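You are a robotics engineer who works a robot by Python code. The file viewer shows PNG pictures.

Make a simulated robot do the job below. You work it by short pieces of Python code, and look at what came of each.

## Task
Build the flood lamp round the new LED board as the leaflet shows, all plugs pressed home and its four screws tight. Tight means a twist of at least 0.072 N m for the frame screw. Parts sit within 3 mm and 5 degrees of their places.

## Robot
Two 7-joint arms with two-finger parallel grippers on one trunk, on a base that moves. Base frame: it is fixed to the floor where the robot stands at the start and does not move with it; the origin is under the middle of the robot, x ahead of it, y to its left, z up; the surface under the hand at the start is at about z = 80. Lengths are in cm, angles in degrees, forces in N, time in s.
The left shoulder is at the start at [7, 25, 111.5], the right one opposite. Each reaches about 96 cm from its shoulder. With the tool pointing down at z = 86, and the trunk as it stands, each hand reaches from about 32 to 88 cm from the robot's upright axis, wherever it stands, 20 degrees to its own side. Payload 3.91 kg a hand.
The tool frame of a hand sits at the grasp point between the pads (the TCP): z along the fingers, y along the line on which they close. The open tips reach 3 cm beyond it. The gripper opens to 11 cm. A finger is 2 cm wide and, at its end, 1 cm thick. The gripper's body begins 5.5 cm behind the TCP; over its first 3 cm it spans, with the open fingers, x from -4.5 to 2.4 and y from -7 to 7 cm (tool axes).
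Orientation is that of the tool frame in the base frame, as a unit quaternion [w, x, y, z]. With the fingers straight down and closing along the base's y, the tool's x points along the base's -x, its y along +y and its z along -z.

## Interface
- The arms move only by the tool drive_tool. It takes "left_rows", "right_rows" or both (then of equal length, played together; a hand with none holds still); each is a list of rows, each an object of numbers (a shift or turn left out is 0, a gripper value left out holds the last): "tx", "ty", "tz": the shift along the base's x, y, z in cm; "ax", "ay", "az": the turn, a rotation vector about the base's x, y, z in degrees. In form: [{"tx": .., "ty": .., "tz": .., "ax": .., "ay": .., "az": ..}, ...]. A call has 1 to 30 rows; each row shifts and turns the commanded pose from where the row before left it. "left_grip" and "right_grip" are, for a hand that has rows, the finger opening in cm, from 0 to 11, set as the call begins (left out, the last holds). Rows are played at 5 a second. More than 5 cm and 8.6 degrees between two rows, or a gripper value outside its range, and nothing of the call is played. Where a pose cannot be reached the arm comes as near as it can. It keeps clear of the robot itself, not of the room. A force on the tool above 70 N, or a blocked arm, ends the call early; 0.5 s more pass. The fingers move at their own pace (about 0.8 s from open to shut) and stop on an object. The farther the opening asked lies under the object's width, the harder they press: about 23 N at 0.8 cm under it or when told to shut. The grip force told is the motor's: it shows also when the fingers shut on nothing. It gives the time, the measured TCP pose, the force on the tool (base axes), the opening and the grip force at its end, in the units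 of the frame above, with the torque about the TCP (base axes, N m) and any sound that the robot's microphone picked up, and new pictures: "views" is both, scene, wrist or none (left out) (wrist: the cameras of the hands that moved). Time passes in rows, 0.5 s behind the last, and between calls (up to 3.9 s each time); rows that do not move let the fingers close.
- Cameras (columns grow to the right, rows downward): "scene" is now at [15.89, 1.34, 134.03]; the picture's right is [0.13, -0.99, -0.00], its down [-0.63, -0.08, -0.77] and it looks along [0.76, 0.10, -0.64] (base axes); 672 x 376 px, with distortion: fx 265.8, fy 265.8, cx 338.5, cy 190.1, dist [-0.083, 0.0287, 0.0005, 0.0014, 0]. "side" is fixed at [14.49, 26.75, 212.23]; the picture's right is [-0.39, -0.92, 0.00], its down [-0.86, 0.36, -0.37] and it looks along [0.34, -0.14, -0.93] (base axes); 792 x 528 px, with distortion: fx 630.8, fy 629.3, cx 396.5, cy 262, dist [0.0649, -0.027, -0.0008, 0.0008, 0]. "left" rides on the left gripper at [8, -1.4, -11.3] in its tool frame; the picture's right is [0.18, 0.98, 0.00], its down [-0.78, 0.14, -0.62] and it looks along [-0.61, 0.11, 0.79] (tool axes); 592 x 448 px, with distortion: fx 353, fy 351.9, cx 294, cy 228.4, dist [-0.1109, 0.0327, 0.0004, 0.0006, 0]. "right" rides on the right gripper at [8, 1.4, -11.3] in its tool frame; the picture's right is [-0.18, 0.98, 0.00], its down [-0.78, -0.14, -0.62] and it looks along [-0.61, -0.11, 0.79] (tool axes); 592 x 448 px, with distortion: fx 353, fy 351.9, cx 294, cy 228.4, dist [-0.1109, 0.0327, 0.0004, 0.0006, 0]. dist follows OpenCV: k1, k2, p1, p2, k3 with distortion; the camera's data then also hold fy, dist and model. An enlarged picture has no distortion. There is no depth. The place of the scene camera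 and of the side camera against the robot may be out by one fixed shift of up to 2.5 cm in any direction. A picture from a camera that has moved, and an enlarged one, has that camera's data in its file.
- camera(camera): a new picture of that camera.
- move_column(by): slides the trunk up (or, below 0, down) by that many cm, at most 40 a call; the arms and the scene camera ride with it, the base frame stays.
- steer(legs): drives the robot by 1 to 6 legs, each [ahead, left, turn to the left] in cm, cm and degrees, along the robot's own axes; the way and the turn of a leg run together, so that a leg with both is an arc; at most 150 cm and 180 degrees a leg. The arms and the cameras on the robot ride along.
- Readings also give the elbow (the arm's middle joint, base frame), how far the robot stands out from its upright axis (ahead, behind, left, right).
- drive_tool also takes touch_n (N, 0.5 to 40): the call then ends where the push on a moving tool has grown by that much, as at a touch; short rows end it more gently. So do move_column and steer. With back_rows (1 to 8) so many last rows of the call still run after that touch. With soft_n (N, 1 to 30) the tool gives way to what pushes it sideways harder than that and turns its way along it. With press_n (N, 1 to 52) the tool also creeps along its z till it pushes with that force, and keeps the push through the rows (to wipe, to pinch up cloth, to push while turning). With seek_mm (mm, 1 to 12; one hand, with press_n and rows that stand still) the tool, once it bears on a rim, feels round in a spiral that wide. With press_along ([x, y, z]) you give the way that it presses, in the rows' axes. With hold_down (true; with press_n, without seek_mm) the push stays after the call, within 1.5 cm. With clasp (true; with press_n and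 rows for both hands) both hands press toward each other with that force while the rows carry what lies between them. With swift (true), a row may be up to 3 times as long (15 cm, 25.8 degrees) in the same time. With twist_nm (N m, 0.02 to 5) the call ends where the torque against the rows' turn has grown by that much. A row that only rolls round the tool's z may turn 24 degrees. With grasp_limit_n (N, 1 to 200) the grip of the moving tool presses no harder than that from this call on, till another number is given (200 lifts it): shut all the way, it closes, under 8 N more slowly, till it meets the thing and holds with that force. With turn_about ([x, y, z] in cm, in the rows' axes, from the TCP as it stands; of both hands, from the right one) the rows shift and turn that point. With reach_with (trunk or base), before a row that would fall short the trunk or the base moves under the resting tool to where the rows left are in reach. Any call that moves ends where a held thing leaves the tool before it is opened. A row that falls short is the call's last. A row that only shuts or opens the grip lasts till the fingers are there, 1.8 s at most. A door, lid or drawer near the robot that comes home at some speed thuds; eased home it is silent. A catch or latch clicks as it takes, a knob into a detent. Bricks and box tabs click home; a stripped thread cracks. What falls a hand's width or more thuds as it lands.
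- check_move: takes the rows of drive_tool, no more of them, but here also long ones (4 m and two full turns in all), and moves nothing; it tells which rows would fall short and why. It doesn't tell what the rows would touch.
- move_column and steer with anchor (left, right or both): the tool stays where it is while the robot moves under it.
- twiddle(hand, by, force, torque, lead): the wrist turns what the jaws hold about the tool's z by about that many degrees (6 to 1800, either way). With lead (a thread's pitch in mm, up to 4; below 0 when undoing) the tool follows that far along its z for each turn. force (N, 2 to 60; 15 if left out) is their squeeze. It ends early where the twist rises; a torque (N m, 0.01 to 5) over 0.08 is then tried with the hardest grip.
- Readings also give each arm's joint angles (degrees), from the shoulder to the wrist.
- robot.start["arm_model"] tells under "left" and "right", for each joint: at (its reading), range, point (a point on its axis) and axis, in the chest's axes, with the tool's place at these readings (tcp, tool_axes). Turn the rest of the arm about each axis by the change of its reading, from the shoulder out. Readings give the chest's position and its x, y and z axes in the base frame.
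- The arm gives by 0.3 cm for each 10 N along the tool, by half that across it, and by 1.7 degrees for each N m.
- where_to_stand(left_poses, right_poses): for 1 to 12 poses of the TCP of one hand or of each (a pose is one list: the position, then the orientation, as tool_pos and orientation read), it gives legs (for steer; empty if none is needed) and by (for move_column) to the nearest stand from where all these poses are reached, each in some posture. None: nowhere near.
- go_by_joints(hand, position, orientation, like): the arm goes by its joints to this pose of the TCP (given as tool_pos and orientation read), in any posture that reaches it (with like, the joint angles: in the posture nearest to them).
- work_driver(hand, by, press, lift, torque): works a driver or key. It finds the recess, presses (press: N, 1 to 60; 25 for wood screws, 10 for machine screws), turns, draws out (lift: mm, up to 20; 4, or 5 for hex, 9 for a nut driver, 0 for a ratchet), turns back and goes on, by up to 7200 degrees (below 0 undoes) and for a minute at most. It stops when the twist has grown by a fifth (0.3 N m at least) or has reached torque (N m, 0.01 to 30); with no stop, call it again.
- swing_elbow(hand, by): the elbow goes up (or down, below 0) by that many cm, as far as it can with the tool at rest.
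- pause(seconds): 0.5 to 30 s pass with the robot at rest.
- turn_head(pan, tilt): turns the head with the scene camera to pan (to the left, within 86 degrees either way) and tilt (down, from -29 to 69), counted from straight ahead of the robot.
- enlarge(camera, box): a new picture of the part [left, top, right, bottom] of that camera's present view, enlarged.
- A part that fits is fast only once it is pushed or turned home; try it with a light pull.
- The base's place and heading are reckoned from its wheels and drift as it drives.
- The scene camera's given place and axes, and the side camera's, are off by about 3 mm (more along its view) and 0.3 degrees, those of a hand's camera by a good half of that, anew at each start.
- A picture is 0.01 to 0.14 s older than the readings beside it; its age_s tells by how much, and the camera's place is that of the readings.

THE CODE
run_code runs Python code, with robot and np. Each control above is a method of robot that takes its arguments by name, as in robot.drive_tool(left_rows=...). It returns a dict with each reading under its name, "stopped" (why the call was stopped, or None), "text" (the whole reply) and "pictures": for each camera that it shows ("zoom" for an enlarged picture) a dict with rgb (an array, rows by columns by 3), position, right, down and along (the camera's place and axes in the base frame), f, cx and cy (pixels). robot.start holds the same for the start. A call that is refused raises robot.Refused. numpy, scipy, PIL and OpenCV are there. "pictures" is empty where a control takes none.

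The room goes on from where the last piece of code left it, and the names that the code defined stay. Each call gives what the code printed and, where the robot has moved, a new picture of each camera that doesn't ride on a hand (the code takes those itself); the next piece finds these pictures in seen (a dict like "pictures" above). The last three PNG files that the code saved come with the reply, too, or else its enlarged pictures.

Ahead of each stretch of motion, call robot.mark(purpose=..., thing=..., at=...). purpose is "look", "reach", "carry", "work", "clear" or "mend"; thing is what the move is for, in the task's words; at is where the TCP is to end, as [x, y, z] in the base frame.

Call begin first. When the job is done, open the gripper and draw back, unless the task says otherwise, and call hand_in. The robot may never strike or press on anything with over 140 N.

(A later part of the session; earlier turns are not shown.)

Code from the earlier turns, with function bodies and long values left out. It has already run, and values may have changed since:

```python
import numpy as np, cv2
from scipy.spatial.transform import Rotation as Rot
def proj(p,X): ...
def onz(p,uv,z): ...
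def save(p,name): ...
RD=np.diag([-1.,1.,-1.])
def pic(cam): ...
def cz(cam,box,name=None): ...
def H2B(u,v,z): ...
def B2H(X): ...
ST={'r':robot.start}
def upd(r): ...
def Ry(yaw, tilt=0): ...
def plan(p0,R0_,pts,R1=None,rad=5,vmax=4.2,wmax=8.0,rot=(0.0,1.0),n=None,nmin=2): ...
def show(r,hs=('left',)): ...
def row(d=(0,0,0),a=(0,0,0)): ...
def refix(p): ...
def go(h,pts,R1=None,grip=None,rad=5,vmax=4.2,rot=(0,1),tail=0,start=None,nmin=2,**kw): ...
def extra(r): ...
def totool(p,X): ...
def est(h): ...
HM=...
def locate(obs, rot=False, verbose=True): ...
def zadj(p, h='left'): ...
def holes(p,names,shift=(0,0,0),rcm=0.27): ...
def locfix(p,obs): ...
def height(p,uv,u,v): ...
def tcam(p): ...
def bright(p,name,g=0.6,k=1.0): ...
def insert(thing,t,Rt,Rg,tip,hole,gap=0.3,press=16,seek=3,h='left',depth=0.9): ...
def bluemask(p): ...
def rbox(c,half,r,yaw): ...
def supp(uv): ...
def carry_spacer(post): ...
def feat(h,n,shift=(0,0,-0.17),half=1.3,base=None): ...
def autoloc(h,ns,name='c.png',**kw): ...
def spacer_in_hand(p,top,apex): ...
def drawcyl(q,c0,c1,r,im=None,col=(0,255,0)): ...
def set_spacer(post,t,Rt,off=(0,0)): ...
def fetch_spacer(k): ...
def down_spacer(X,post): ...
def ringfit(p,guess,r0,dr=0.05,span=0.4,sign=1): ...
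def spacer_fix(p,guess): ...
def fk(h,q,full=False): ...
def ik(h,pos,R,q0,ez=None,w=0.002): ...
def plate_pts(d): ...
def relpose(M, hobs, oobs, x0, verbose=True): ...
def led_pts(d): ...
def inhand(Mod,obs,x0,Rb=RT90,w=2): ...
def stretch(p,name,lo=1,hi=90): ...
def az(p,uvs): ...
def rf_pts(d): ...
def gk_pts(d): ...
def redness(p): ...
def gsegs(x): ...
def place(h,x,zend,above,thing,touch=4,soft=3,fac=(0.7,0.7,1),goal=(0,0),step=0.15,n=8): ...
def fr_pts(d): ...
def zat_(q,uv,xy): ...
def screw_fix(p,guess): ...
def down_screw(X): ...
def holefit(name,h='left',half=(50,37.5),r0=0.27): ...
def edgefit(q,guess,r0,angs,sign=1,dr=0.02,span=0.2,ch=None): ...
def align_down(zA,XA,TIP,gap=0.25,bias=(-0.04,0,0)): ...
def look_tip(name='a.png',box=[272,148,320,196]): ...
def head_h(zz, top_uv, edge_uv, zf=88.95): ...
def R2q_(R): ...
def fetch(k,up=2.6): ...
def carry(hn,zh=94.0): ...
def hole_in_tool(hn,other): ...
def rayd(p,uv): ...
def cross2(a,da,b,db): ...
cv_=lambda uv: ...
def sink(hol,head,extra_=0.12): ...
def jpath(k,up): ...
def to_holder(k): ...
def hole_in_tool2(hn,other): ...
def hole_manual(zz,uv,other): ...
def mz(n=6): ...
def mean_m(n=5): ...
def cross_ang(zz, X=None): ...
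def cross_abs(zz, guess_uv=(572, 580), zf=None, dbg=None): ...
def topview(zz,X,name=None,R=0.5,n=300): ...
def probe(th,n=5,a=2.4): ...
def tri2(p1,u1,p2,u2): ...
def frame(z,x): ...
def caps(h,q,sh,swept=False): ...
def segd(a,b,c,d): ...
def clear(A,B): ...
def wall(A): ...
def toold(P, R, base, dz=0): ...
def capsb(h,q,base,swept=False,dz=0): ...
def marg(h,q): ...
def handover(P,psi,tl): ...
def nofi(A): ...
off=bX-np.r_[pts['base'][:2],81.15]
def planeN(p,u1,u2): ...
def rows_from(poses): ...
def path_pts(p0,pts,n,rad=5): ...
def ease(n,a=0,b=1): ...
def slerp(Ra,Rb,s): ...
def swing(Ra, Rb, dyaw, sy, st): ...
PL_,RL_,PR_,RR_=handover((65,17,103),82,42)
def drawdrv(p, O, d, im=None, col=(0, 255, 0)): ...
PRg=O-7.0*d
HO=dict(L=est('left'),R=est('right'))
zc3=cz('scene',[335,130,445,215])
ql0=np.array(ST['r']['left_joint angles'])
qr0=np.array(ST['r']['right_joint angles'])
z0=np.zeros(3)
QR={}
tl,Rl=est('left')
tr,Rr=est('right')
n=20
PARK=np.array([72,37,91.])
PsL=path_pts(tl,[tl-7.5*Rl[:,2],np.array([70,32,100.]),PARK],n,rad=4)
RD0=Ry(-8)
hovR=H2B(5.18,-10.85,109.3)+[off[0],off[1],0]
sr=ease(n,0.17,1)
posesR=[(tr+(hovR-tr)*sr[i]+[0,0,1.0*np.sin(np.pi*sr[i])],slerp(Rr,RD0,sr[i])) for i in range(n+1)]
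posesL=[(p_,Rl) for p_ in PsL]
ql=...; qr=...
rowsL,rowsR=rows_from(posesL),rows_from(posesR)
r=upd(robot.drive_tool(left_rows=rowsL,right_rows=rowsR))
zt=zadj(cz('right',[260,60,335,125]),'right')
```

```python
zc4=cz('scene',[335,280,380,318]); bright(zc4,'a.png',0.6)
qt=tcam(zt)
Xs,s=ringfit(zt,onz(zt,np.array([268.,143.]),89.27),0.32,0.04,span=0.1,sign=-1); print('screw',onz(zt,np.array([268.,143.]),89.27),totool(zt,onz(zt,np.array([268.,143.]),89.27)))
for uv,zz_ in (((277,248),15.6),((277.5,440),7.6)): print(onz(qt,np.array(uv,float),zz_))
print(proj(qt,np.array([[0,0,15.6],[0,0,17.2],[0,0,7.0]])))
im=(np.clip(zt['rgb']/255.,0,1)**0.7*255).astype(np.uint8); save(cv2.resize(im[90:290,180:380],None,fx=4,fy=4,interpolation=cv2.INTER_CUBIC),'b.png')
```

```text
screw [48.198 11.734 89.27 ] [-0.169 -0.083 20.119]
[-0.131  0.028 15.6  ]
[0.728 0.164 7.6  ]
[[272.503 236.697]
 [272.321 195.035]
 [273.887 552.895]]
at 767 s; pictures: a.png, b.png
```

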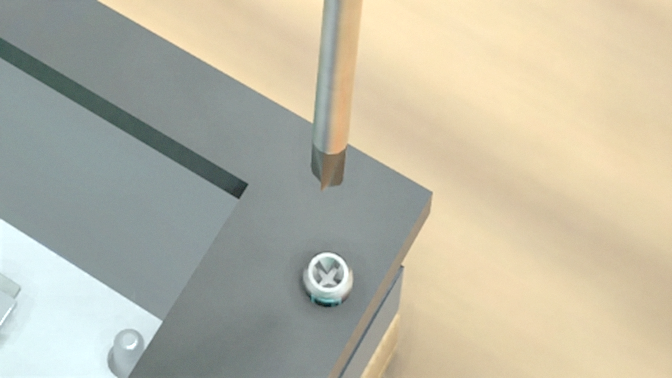

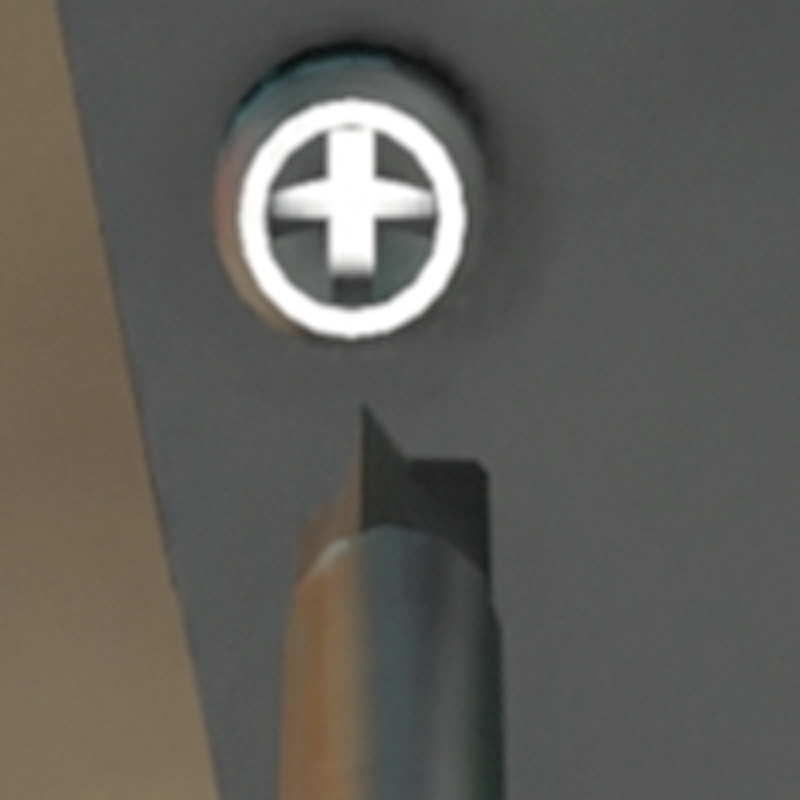

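```python
DTIP=np.array([-0.135,0.04,17.2]); ZH=89.27
def over(Xs,zt,gap=0.6):
    d_=Xs+[0,0,gap]-(zt['tcp']+zt['Rt']@DTIP); tr,Rr=est('right'); print('d',d_)
    robot.mark(purpose='reach',thing='frame screw',at=(tr+d_).tolist())
    return go('right',[tr+np.r_[d_[:2],d_[2]*0.6],tr+d_],None,start=(tr,Rr),vmax=1.2,rad=0.7)
def look_bit(n1='a.png',n2='b.png'):
    zt=zadj(cz('right',[260,60,335,125]),'right'); im=(np.clip(zt['rgb']/255.,0,1)**0.7*255).astype(np.uint8)
    save(cv2.resize(im[70:295,165:390],None,fx=4,fy=4,interpolation=cv2.INTER_CUBIC),n1)
    uv=proj(pic('scene'),zt['tcp']+zt['Rt']@DTIP); zc=cz('scene',[int(uv[0]-22),int(uv[1]-16),int(uv[0]+22),int(uv[1]+16)]); bright(zc,n2,0.6); return zt,zc
B4=lambda uv:(np.array(uv,float)+0.5)/4-0.5+[165,70]
r=over(onz(zt,np.array([268.,144.5]),ZH),zt)
zt,zc=look_bit()
```

```text
d [ 0.038 -0.118 -2.32 ]
t 767.4 stopped None
right [ 48.17  11.56 106.92] H [  4.989 -10.74  106.92 ] rot [ 0.229 -0.229 -8.024] F [0.1, 1.2, -0.6] M [-0.03, -0.02, 0.0] w 2.91 gf 22.8
   q [106.1, 19.3, -81.4, 120.3, -70.3, 93.9, -51.8] elbow [64.71, -21.84, 122.8]
at 767 s; pictures: scene, side, a.png, b.png
```

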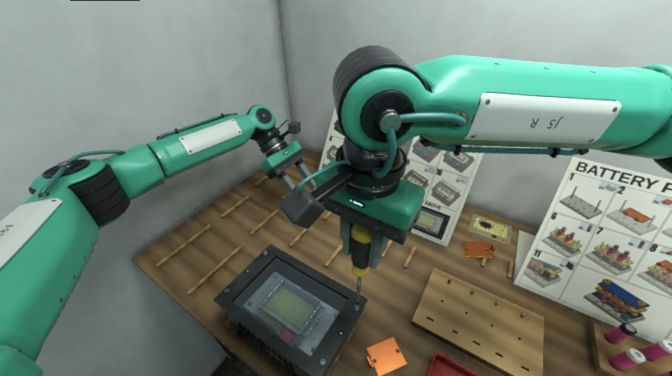

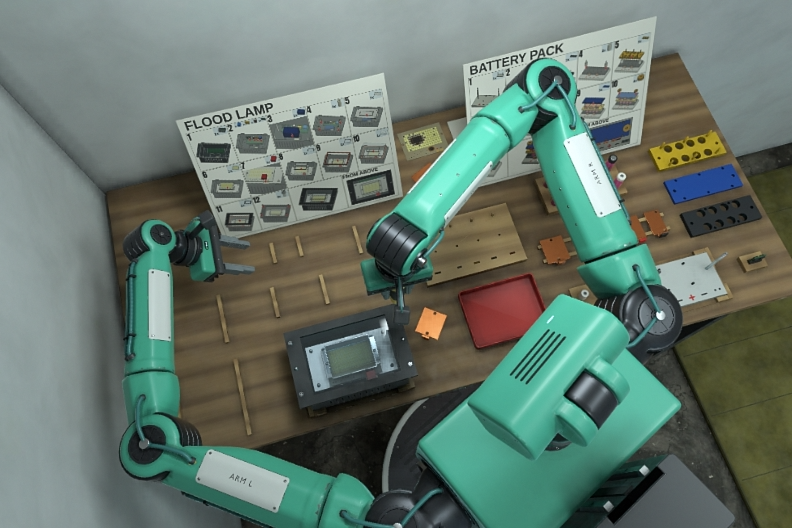

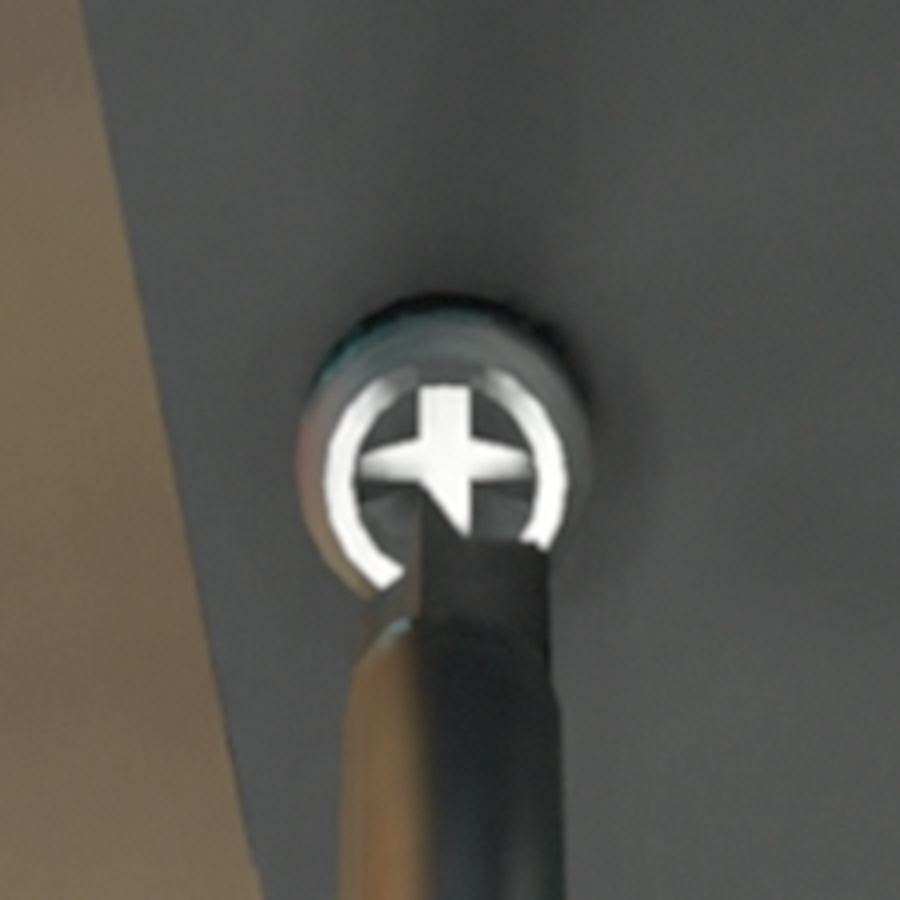

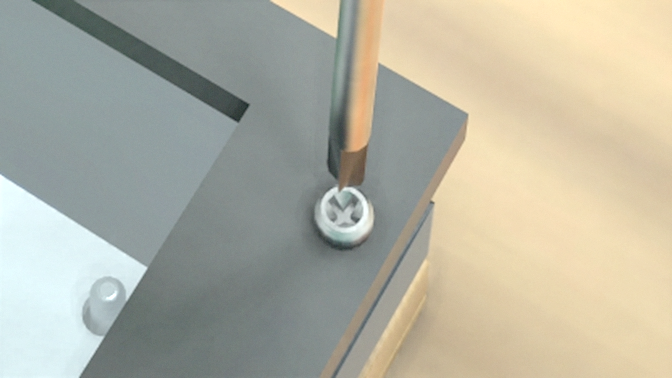

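```python
tr,Rr=est('right')
robot.mark(purpose='work',thing='frame screw',at=(tr-[0,0,0.8]).tolist())
r=upd(robot.work_driver(hand='right',by=270,press=10,torque=0.12)); show(r,('right',)); extra(r)
zt,zc=look_bit()
```

```text
Traceback (most recent call last):
  File "code221", line 3, in <module>
    r=upd(robot.work_driver(hand='right',by=270,press=10,torque=0.12)); show(r,('right',)); extra(r)
          ~~~~~~~~~~~~~~~~~^^^^^^^^^^^^^^^^^^^^^^^^^^^^^^^^^^^^^^^^^^
Refused: null is not a number from 0 to 20
at 767 s; pictures: none, as the robot has not moved
```

```python
r=upd(robot.work_driver(hand='right',by=270,press=10,lift=4,torque=0.12)); show(r,('right',)); extra(r)
zt,zc=look_bit()
```

```text
t 789.7 stopped the twist has grown
right [ 48.3   11.62 105.87] H [  5.11  -10.664 105.87 ] rot [  -0.263    0.395 -103.235] F [-0.3, -0.2, -1.0] M [0.06, 0.05, 0.01] w 2.91 gf 23.1
   q [113.2, 20.0, -90.1, 120.5, -67.2, 85.6, 40.2] elbow [63.14, -22.6, 126.87]
  * turned : 72.0
at 790 s; pictures: scene, side, a.png, b.png
```

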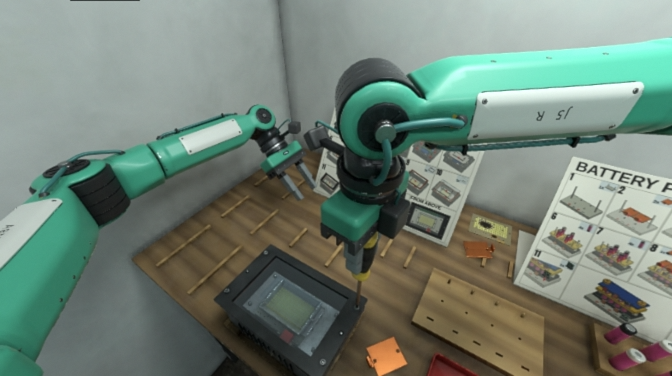

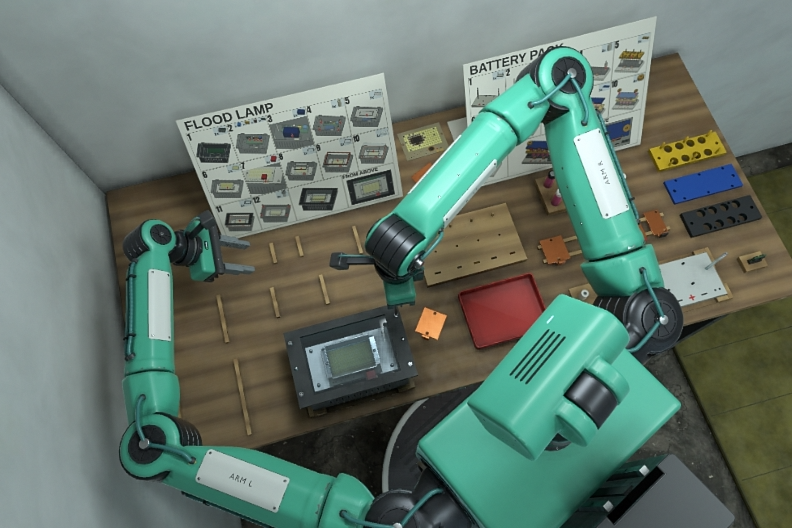

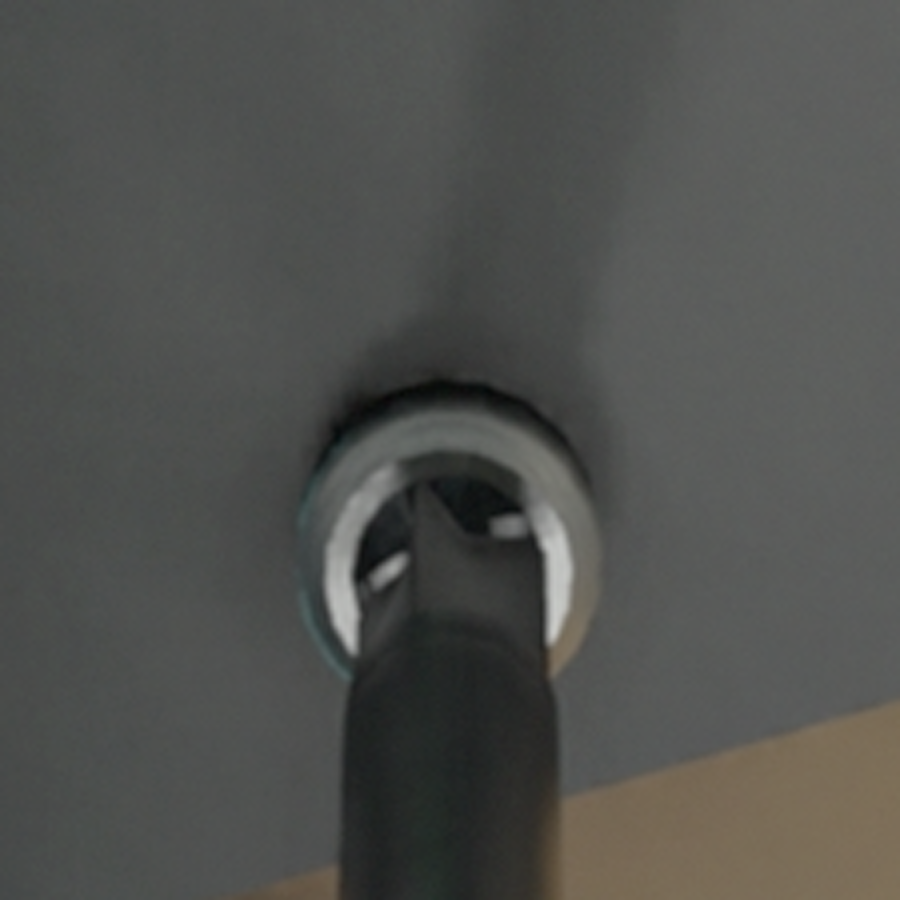

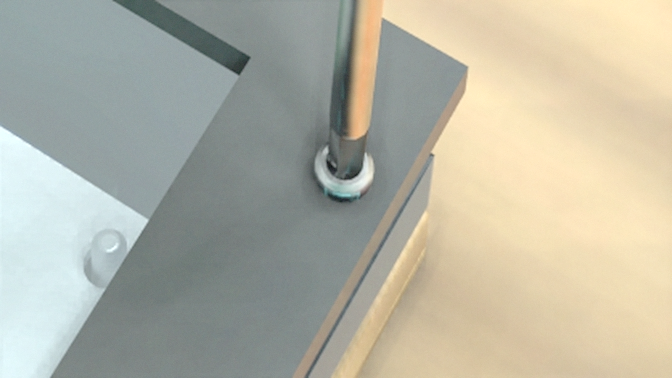

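```python
print(r['text'][:200]); print(r['text'][-200:])
tr,Rr=est('right'); y0=Rot.from_matrix(Rr@RD.T).as_rotvec(degrees=True)[2]
tipv=(Rr@DTIP).tolist()
r=upd(robot.drive_tool(right_rows=[row(),row(),row()]+[row((0,0,0),(0,0,-2.0))]*20,press_n=10,twist_nm=0.11,turn_about=tipv)); show(r,('right',)); extra(r)
zt,zc=look_bit()
```

```text
clock: 789.7
left_tool_pos: [71.97, 37.0, 90.91]
left_orientation: [-0.272, -0.613, 0.705, -0.232]
left_wrist_force: [-0.1, 0.2, -0.4]
left_moment: [0.02, -0.03, 0.01]
left_grip_width: 4.76
left_grasp
8]
chest position: [12.3, 0.28, 111.95]
chest axes: [[0.9544, 0.2986, -0.0046], [-0.2986, 0.9544, -0.0008], [0.0042, 0.0021, 1.0]]
head pan, tilt: [7.6, 39.5]
turned: 72.0
stopped: the twist has grown
t 791.4 stopped stopped in row 7 (right hand): the torque grew by the amount asked; the commanded pose is now the measured one
right [ 48.33  11.64 105.87] H [  5.137 -10.641 105.87 ] rot [  -0.399    0.399 -106.672] F [0.2, 0.8, -1.1] M [0.11, 0.03, 0.0] w 2.91 gf 23.2
   q [113.5, 20.0, -90.3, 120.3, -66.9, 85.4, 43.4] elbow [62.92, -22.63, 127.29]
  * stopped in row 7 (right hand) : the torque grew by the amount asked; the commanded pose is now the measured one
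at 791 s; pictures: scene, side, a.png, b.png
```

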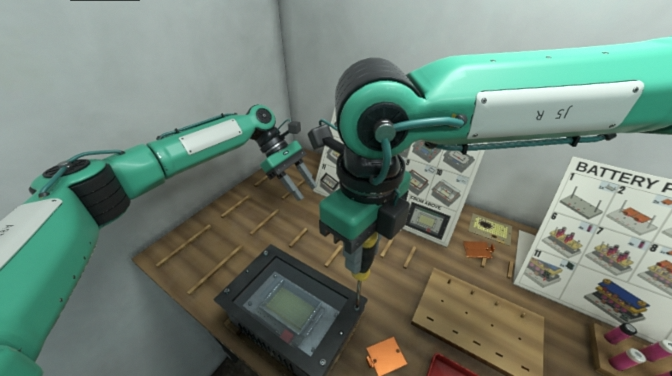

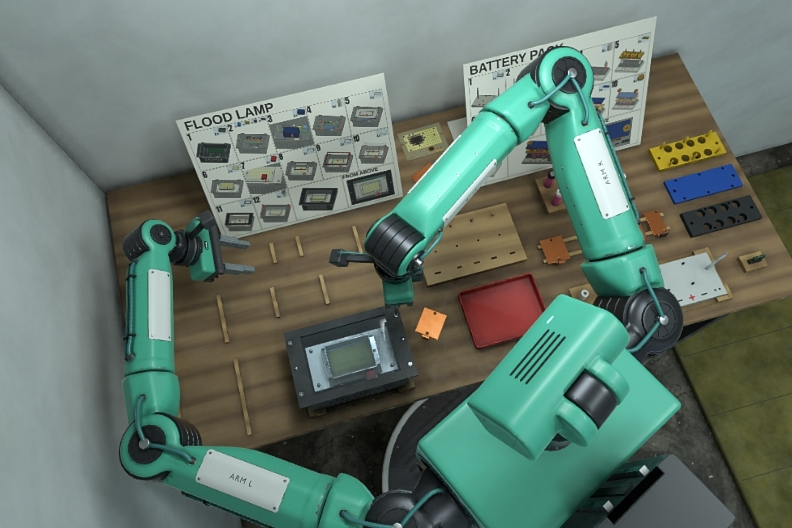

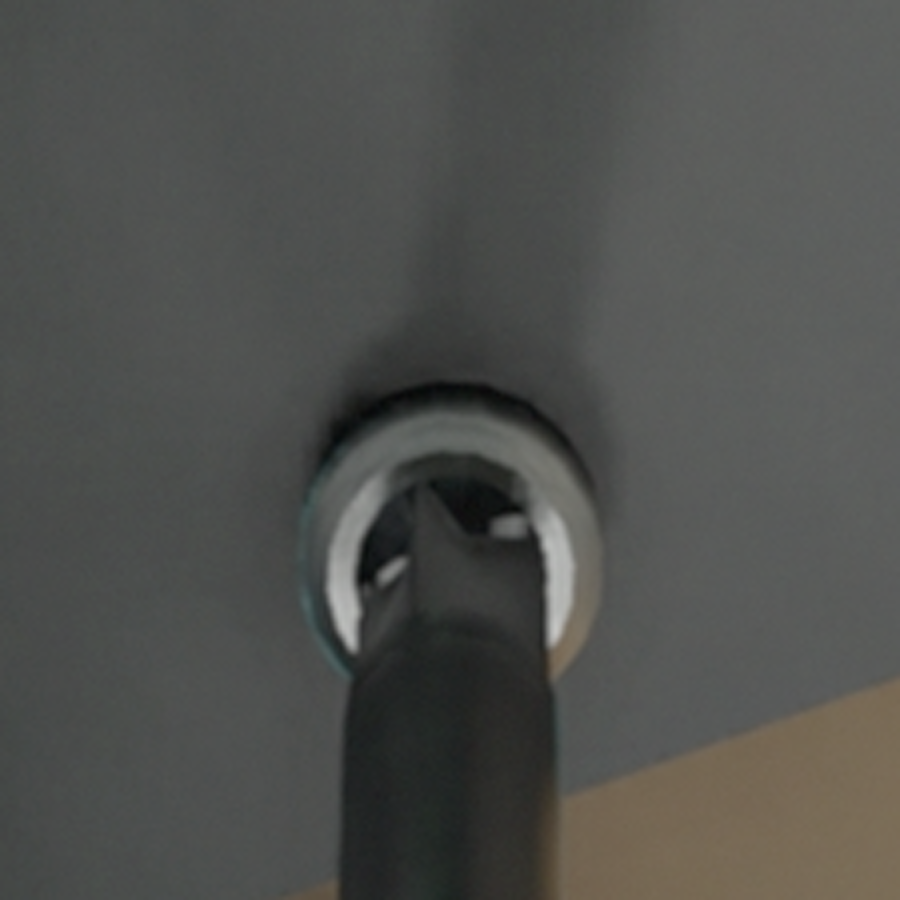

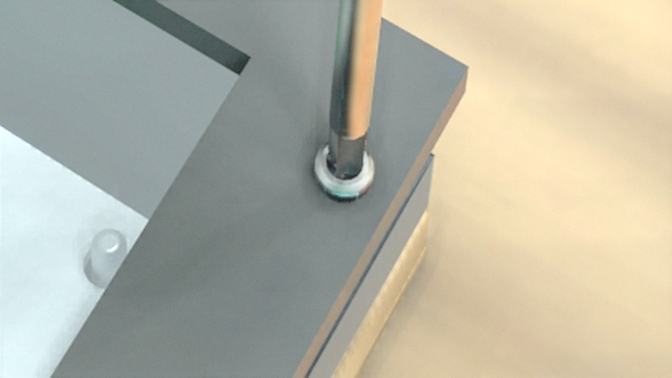

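```python
tr,Rr=est('right'); tipFR=tr+Rr@DTIP; print('tip in recess',tipFR)
SC={'FR':np.r_[tipFR[:2],ZH]}
for hn in ('FL','NL','NR'): SC[hn]=SC['FR']+(H2B(HM['h'+hn][0],HM['h'+hn][1],0)-H2B(5.18,-10.85,0))
def to_screw(hn,yaw,gap=0.95):
    tr,Rr=est('right'); R1=Ry(yaw); tg=SC[hn]+[0,0,gap]-R1@DTIP
    robot.mark(purpose='reach',thing='frame screw',at=tg.tolist())
    rows=plan(tr,Rr,[tr+[0,0,2.6],tg+[0,0,1.2],tg],R1,rad=1.2,vmax=3.2,rot=(0.12,0.95)); print(robot.check_move(right_rows=rows)['text'])
    r=upd(robot.drive_tool(right_rows=rows)); show(r,('right',)); extra(r); return look_bit()
zt,zc=to_screw('FL',-95)
```

```text
tip in recess [48.119 11.48  88.749]
every row is in reach
t 794.0 stopped None
right [ 50.94  33.25 107.34] H [  5.018  11.126 107.34 ] rot [  0.258  -0.258 -94.782] F [-0.3, -0.5, -1.0] M [0.01, -0.02, 0.01] w 2.91 gf 23.2
   q [110.3, -8.4, -90.0, 80.2, -70.2, 90.5, 20.8] elbow [58.73, -3.21, 125.61]
at 794 s; pictures: scene, side, a.png, b.png
```

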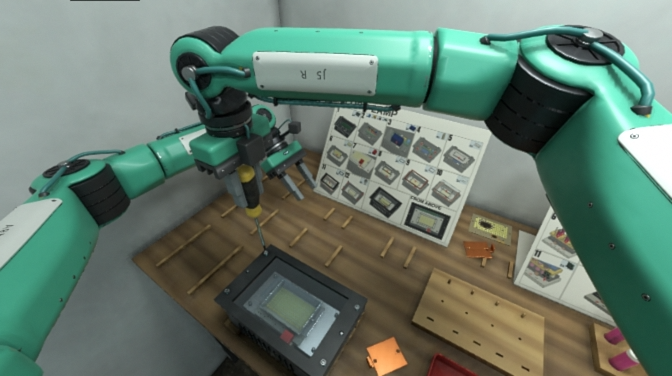

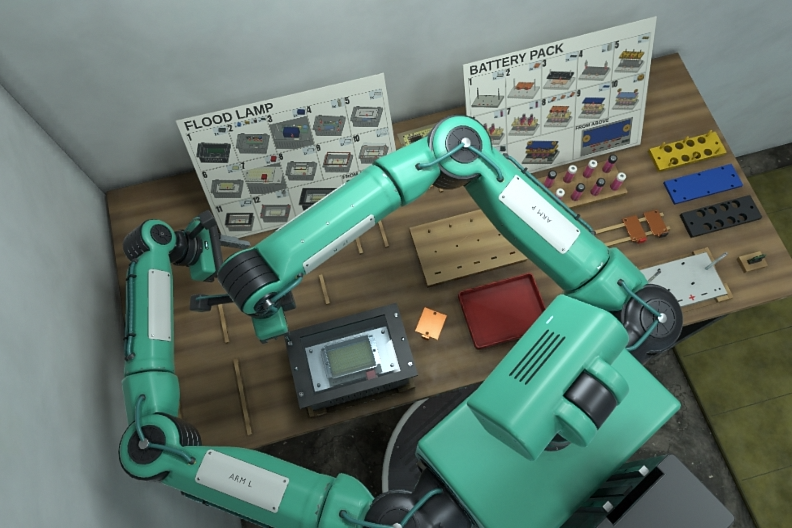

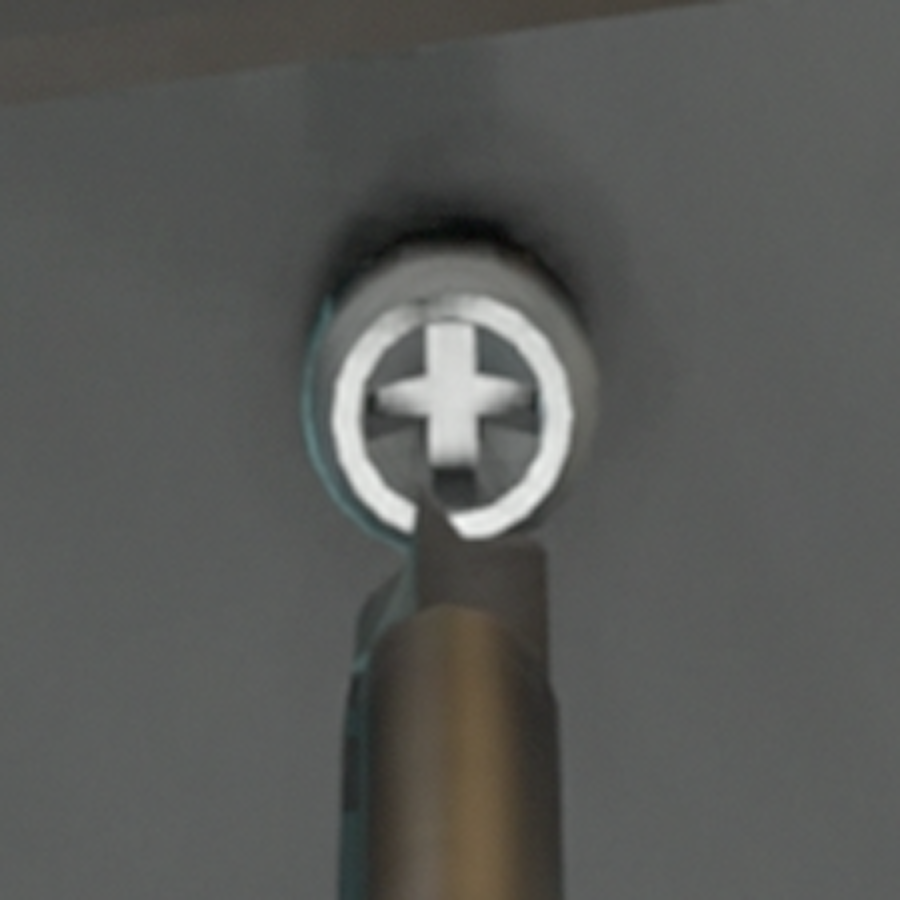

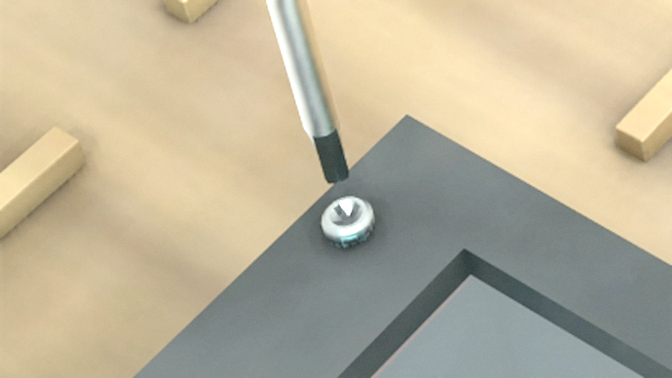

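```python
def drive_it(dx,dy,dz,by):
    tr,Rr=est('right'); d_=Rr@np.array([dx,dy,dz])
    robot.mark(purpose='work',thing='frame screw',at=(tr+d_-[0,0,1.0]).tolist())
    if np.linalg.norm(d_)>0: upd(robot.drive_tool(right_rows=[row(d_*0.5),row(d_*0.5)]))
    r=upd(robot.work_driver(hand='right',by=by,press=10,lift=4,torque=0.12)); show(r,('right',)); extra(r); return r
r=drive_it(0.06,0.0,0.35,900)
zt,zc=look_bit()
```

```text
t 825.4 stopped the twist has grown
right [ 50.96  33.22 105.86] H [  5.042  11.099 105.86 ] rot [  0.     -0.163 160.887] F [0.4, 0.4, 0.0] M [0.08, 0.0, -0.04] w 2.88 gf 23.0
   q [115.2, -8.8, -97.6, 80.7, -63.7, 83.4, 122.7] elbow [57.61, -3.27, 128.67]
  * turned : 364.0
at 825 s; pictures: scene, side, a.png, b.png
```

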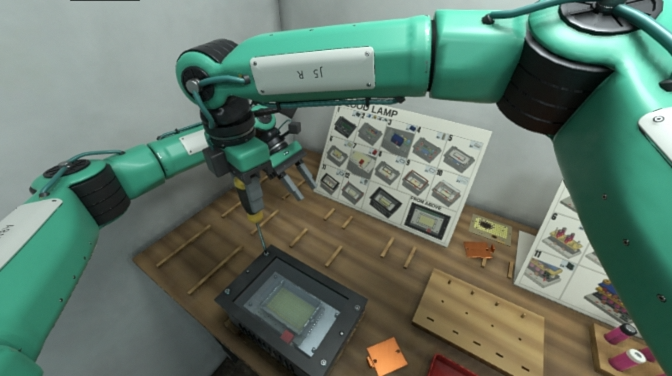

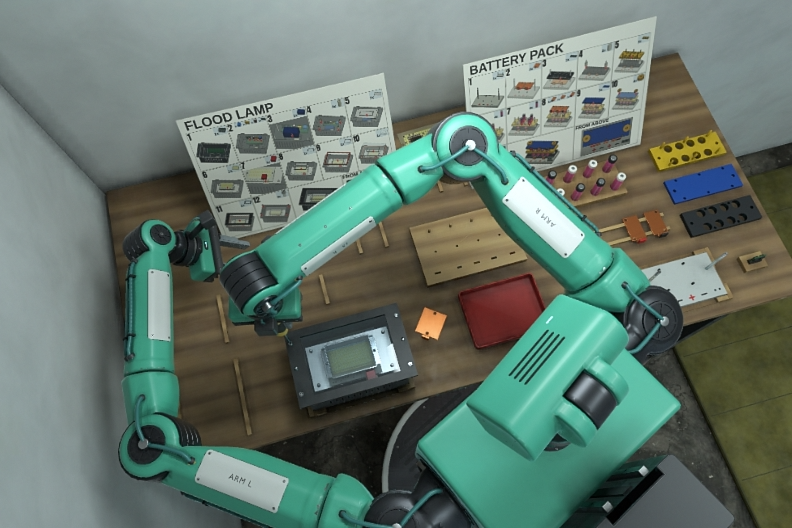

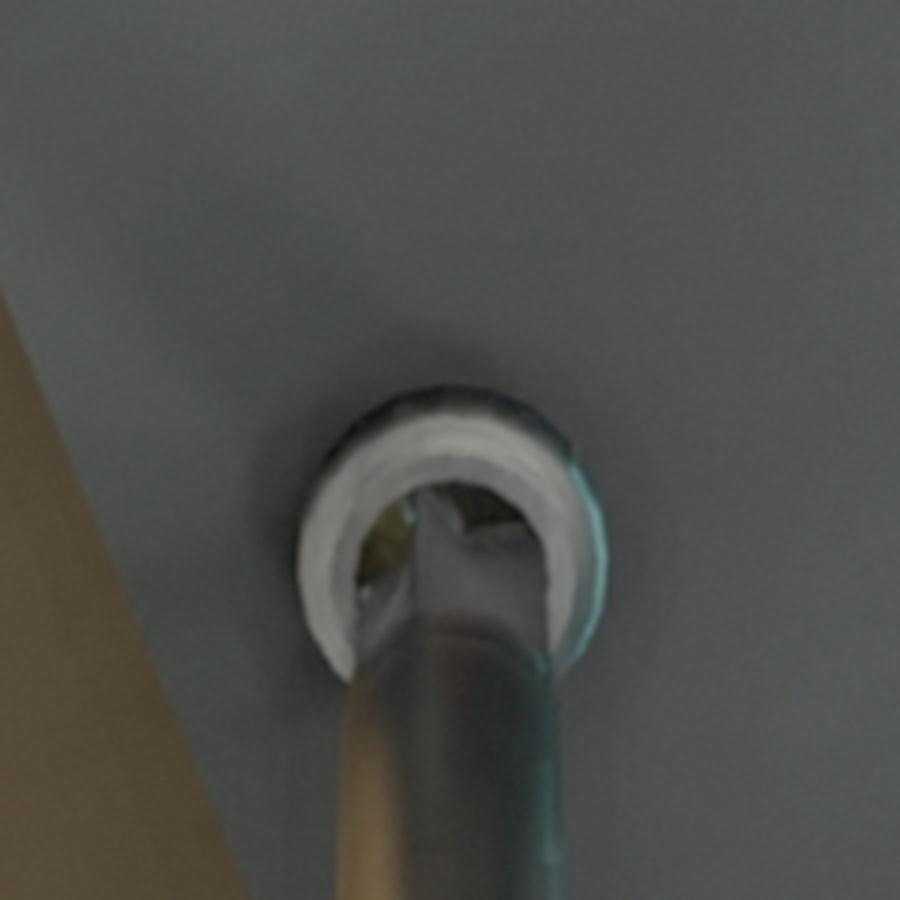

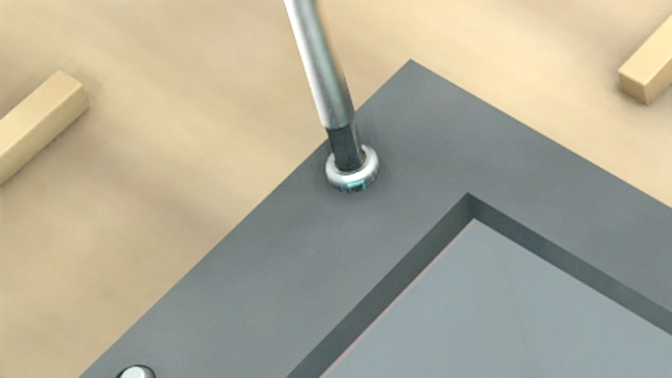

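```python
def confirm():
    tr,Rr=est('right'); q7=ST['r']['right_joint angles'][6]; n=int(min(20,(168-q7)/2))
    r=upd(robot.drive_tool(right_rows=[row(),row()]+[row((0,0,0),(0,0,-2.0))]*n,press_n=10,twist_nm=0.11,turn_about=(Rr@DTIP).tolist())); show(r,('right',)); extra(r)
    print('rolled',round(r['right_joint angles'][6]-q7,1)); return r['stopped'] is not None and 'torque grew' in r['stopped']
ok=confirm()
if ok:
    tr,Rr=est('right'); tp=tr+Rr@DTIP; print('tip',tp,SC['FL']); SC['NL'][:2]+=(tp-SC['FL'])[:2]*0.7
    zt,zc=to_screw('NL',-140,gap=0.65)
```

```text
t 826.9 stopped stopped in row 5 (right hand): the torque grew by the amount asked; the commanded pose is now the measured one
right [ 51.01  33.21 105.86] H [  5.093  11.095 105.86 ] rot [  0.321  -0.16  157.267] F [-0.1, -0.8, 0.5] M [0.01, -0.03, 0.07] w 2.88 gf 22.9
   q [115.5, -8.8, -97.9, 80.6, -63.1, 83.0, 126.1] elbow [57.6, -3.51, 128.54]
  * stopped in row 5 (right hand) : the torque grew by the amount asked; the commanded pose is now the measured one
rolled 3.4
tip [50.76  33.351 88.678] [50.839 33.009 89.27 ]
every row is in reach
t 829.8 stopped None
right [ 40.87  34.62 107.15] H [ -5.144  11.223 107.15 ] rot [  -0.298    0.298 -140.229] F [0.7, 1.1, -0.2] M [-0.02, -0.02, 0.0] w 2.88 gf 22.7
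   q [112.9, -15.0, -88.0, 85.0, -67.6, 87.6, 77.4] elbow [55.68, 0.54, 126.41]
at 830 s; pictures: scene, side, a.png, b.png
```

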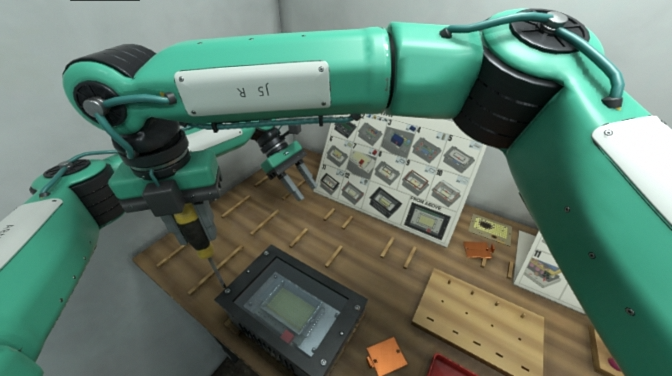

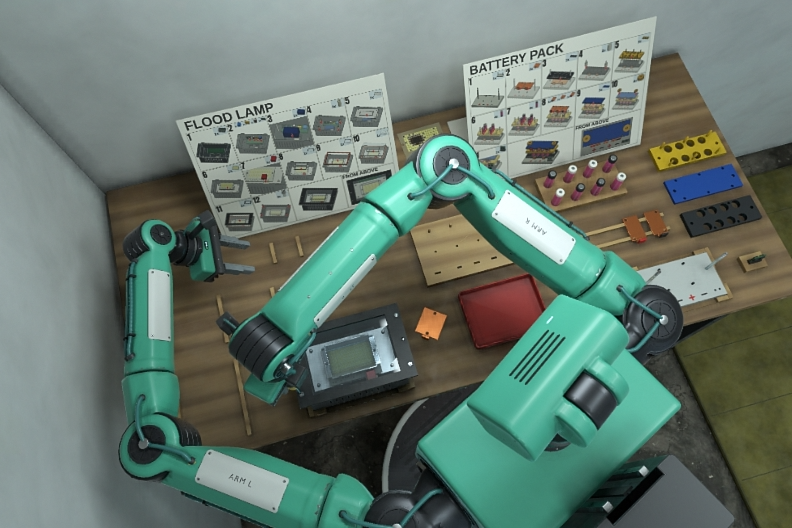

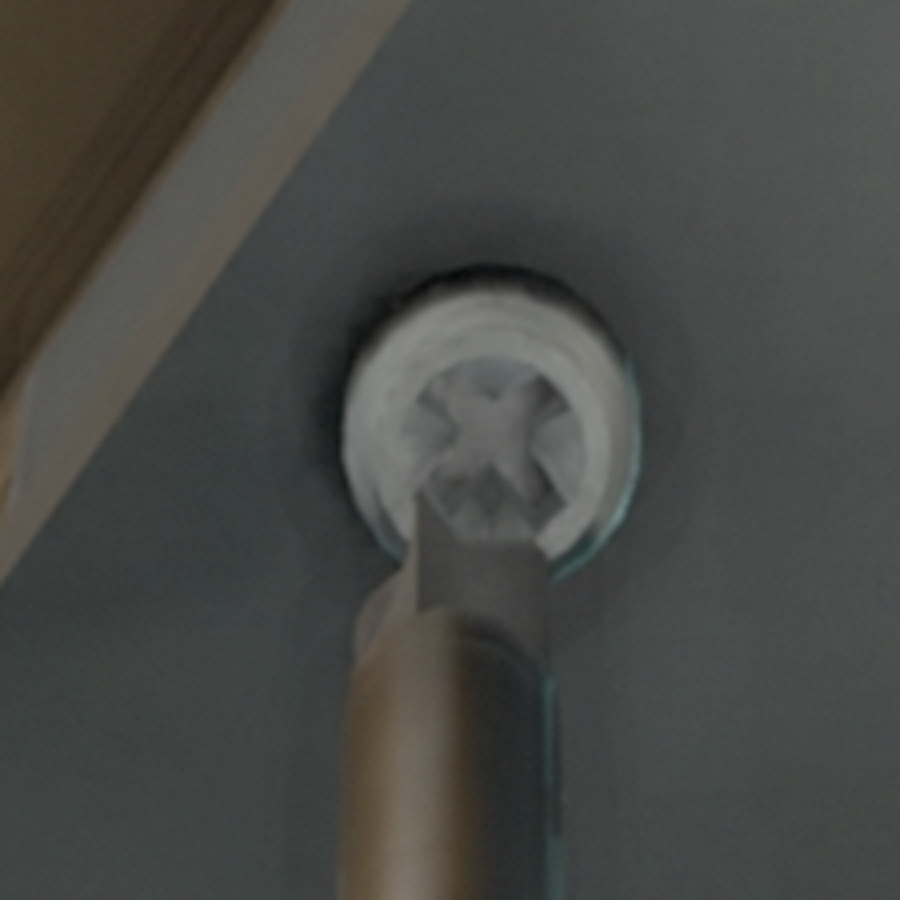

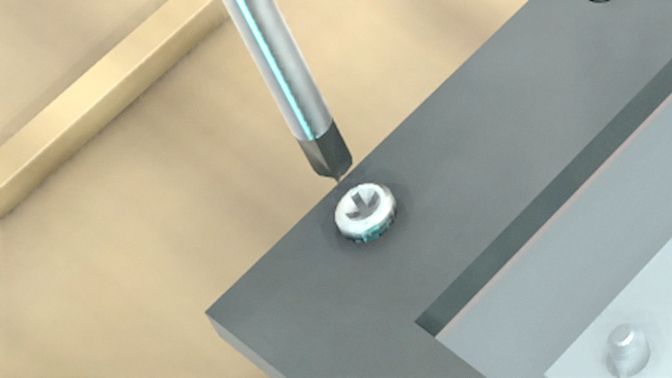

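```python
r=drive_it(0.0,0.13,0.2,270)
zt,zc=look_bit()
```

```text
t 857.8 stopped the twist has grown
right [ 40.98  34.45 105.87] H [ -5.014  11.068 105.87 ] rot [  -0.414    0.414 -118.406] F [-0.5, 0.1, 0.2] M [0.02, 0.03, 0.01] w 2.88 gf 22.6
   q [115.2, -14.9, -91.9, 85.9, -64.9, 83.3, 54.7] elbow [55.26, 0.37, 128.69]
  * turned : 90.0
at 858 s; pictures: scene, side, a.png, b.png
```

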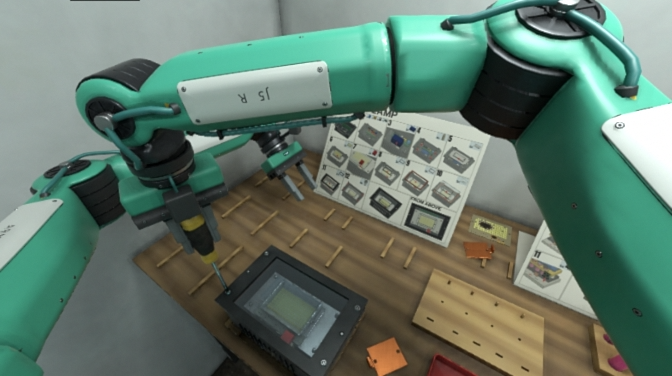

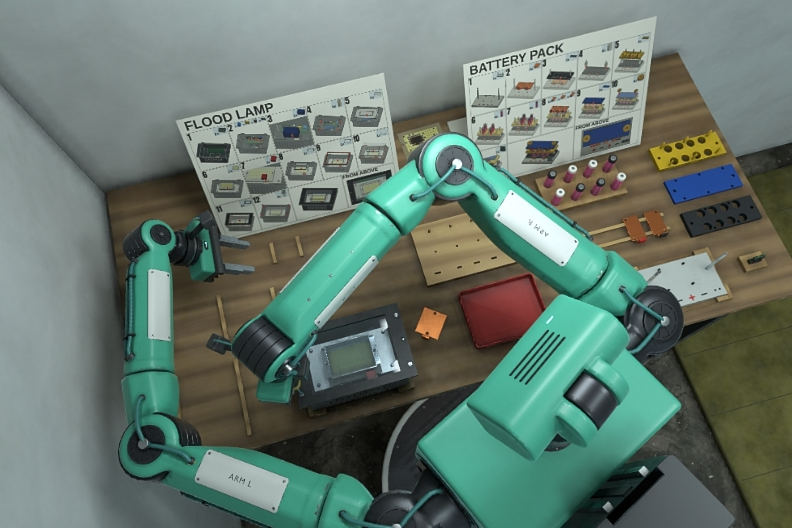

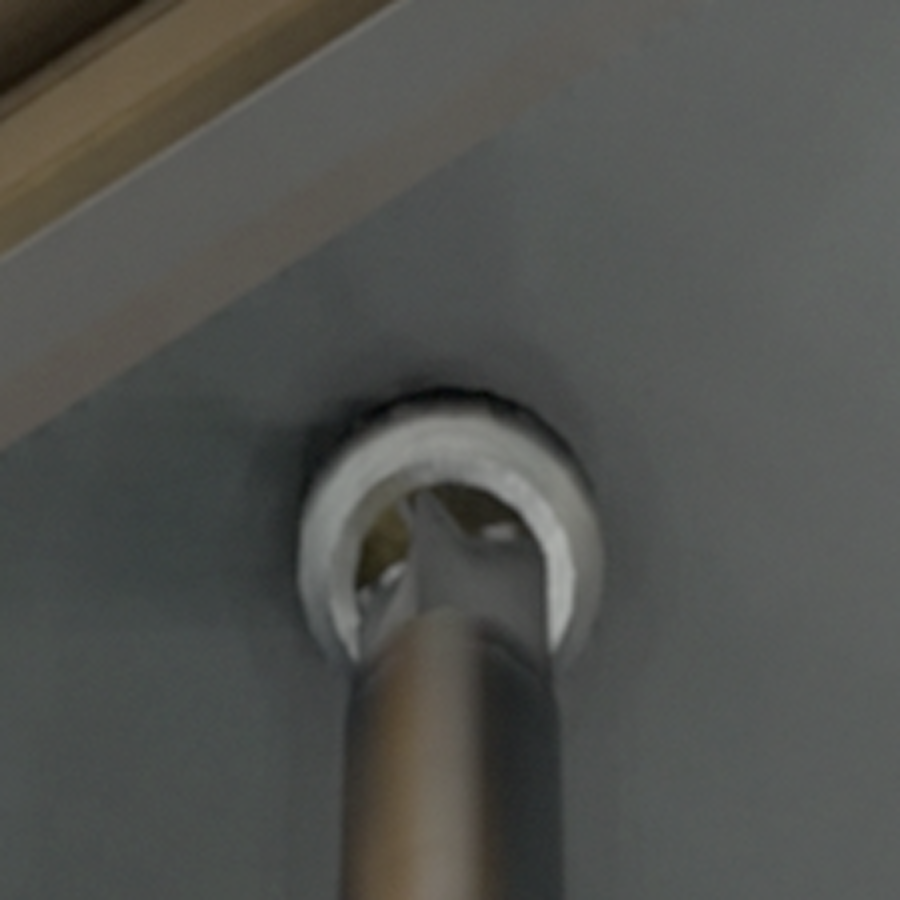

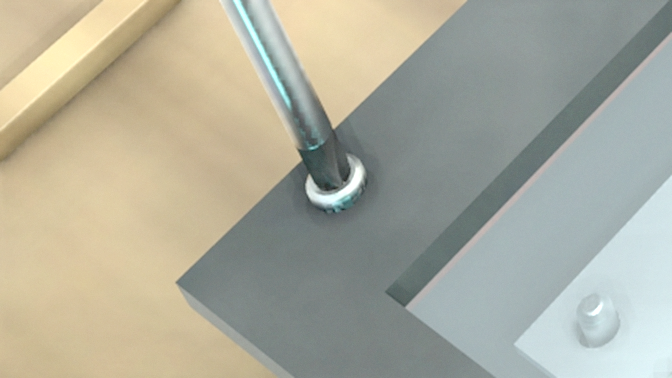

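```python
ok=confirm()
if ok:
    tr,Rr=est('right'); tp=tr+Rr@DTIP; print('tip',tp,SC['NL'])
    SC['NR'][:2]+=[-0.05,0.15]
    zt,zc=to_screw('NR',-40,gap=0.55)
```

```text
t 859.4 stopped stopped in row 5 (right hand): the torque grew by the amount asked; the commanded pose is now the measured one
right [ 41.02  34.43 105.87] H [ -4.971  11.053 105.87 ] rot [  -0.556    0.695 -120.92 ] F [-0.2, 0.6, -0.6] M [0.02, 0.04, 0.04] w 2.88 gf 23.4
   q [115.3, -14.8, -92.1, 85.9, -64.6, 83.0, 57.1] elbow [55.34, 0.16, 128.35]
  * stopped in row 5 (right hand) : the torque grew by the amount asked; the commanded pose is now the measured one
rolled 2.4
tip [40.692 34.462 88.699] [40.505 34.547 89.27 ]
every row is in reach
t 862.9 stopped None
right [ 37.65  13.   107.03] H [ -5.629 -10.63  107.03 ] rot [  0.      0.234 -40.24 ] F [0.7, -1.7, -1.6] M [-0.05, -0.01, 0.01] w 2.88 gf 22.9
   q [107.4, 7.7, -77.8, 125.6, -67.8, 91.2, -2.4] elbow [63.42, -13.9, 124.72]
Traceback (most recent call last):
  File "code224", line 8, in to_screw
    r=upd(robot.drive_tool(right_rows=rows)); show(r,('right',)); extra(r); return look_bit()
                                                                                   ~~~~~~~~^^
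  File "code220", line 9, in look_bit
    uv=proj(pic('scene'),zt['tcp']+zt['Rt']@DTIP); zc=cz('scene',[int(uv[0]-22),int(uv[1]-16),int(uv[0]+22),int(uv[1]+16)]); bright(zc,n2,0.6); return zt,zc
                                                      ~~^^^^^^^^^^^^^^^^^^^^^^^^^^^^^^^^^^^^^^^^^^^^^^^^^^^^^^^^^^^^^^^^^^^
  File "code13", line 10, in cz
    return fix(zoom(cam,box,name),cam)
               ~~~~^^^^^^^^^^^^^^
  File "code7", line 45, in zoom
    r=robot.enlarge(camera=cam,box=[float(b) for b in box])
Refused: 379.0 is not a number from 0 to 376
at 863 s; pictures: scene, side, a.png
```

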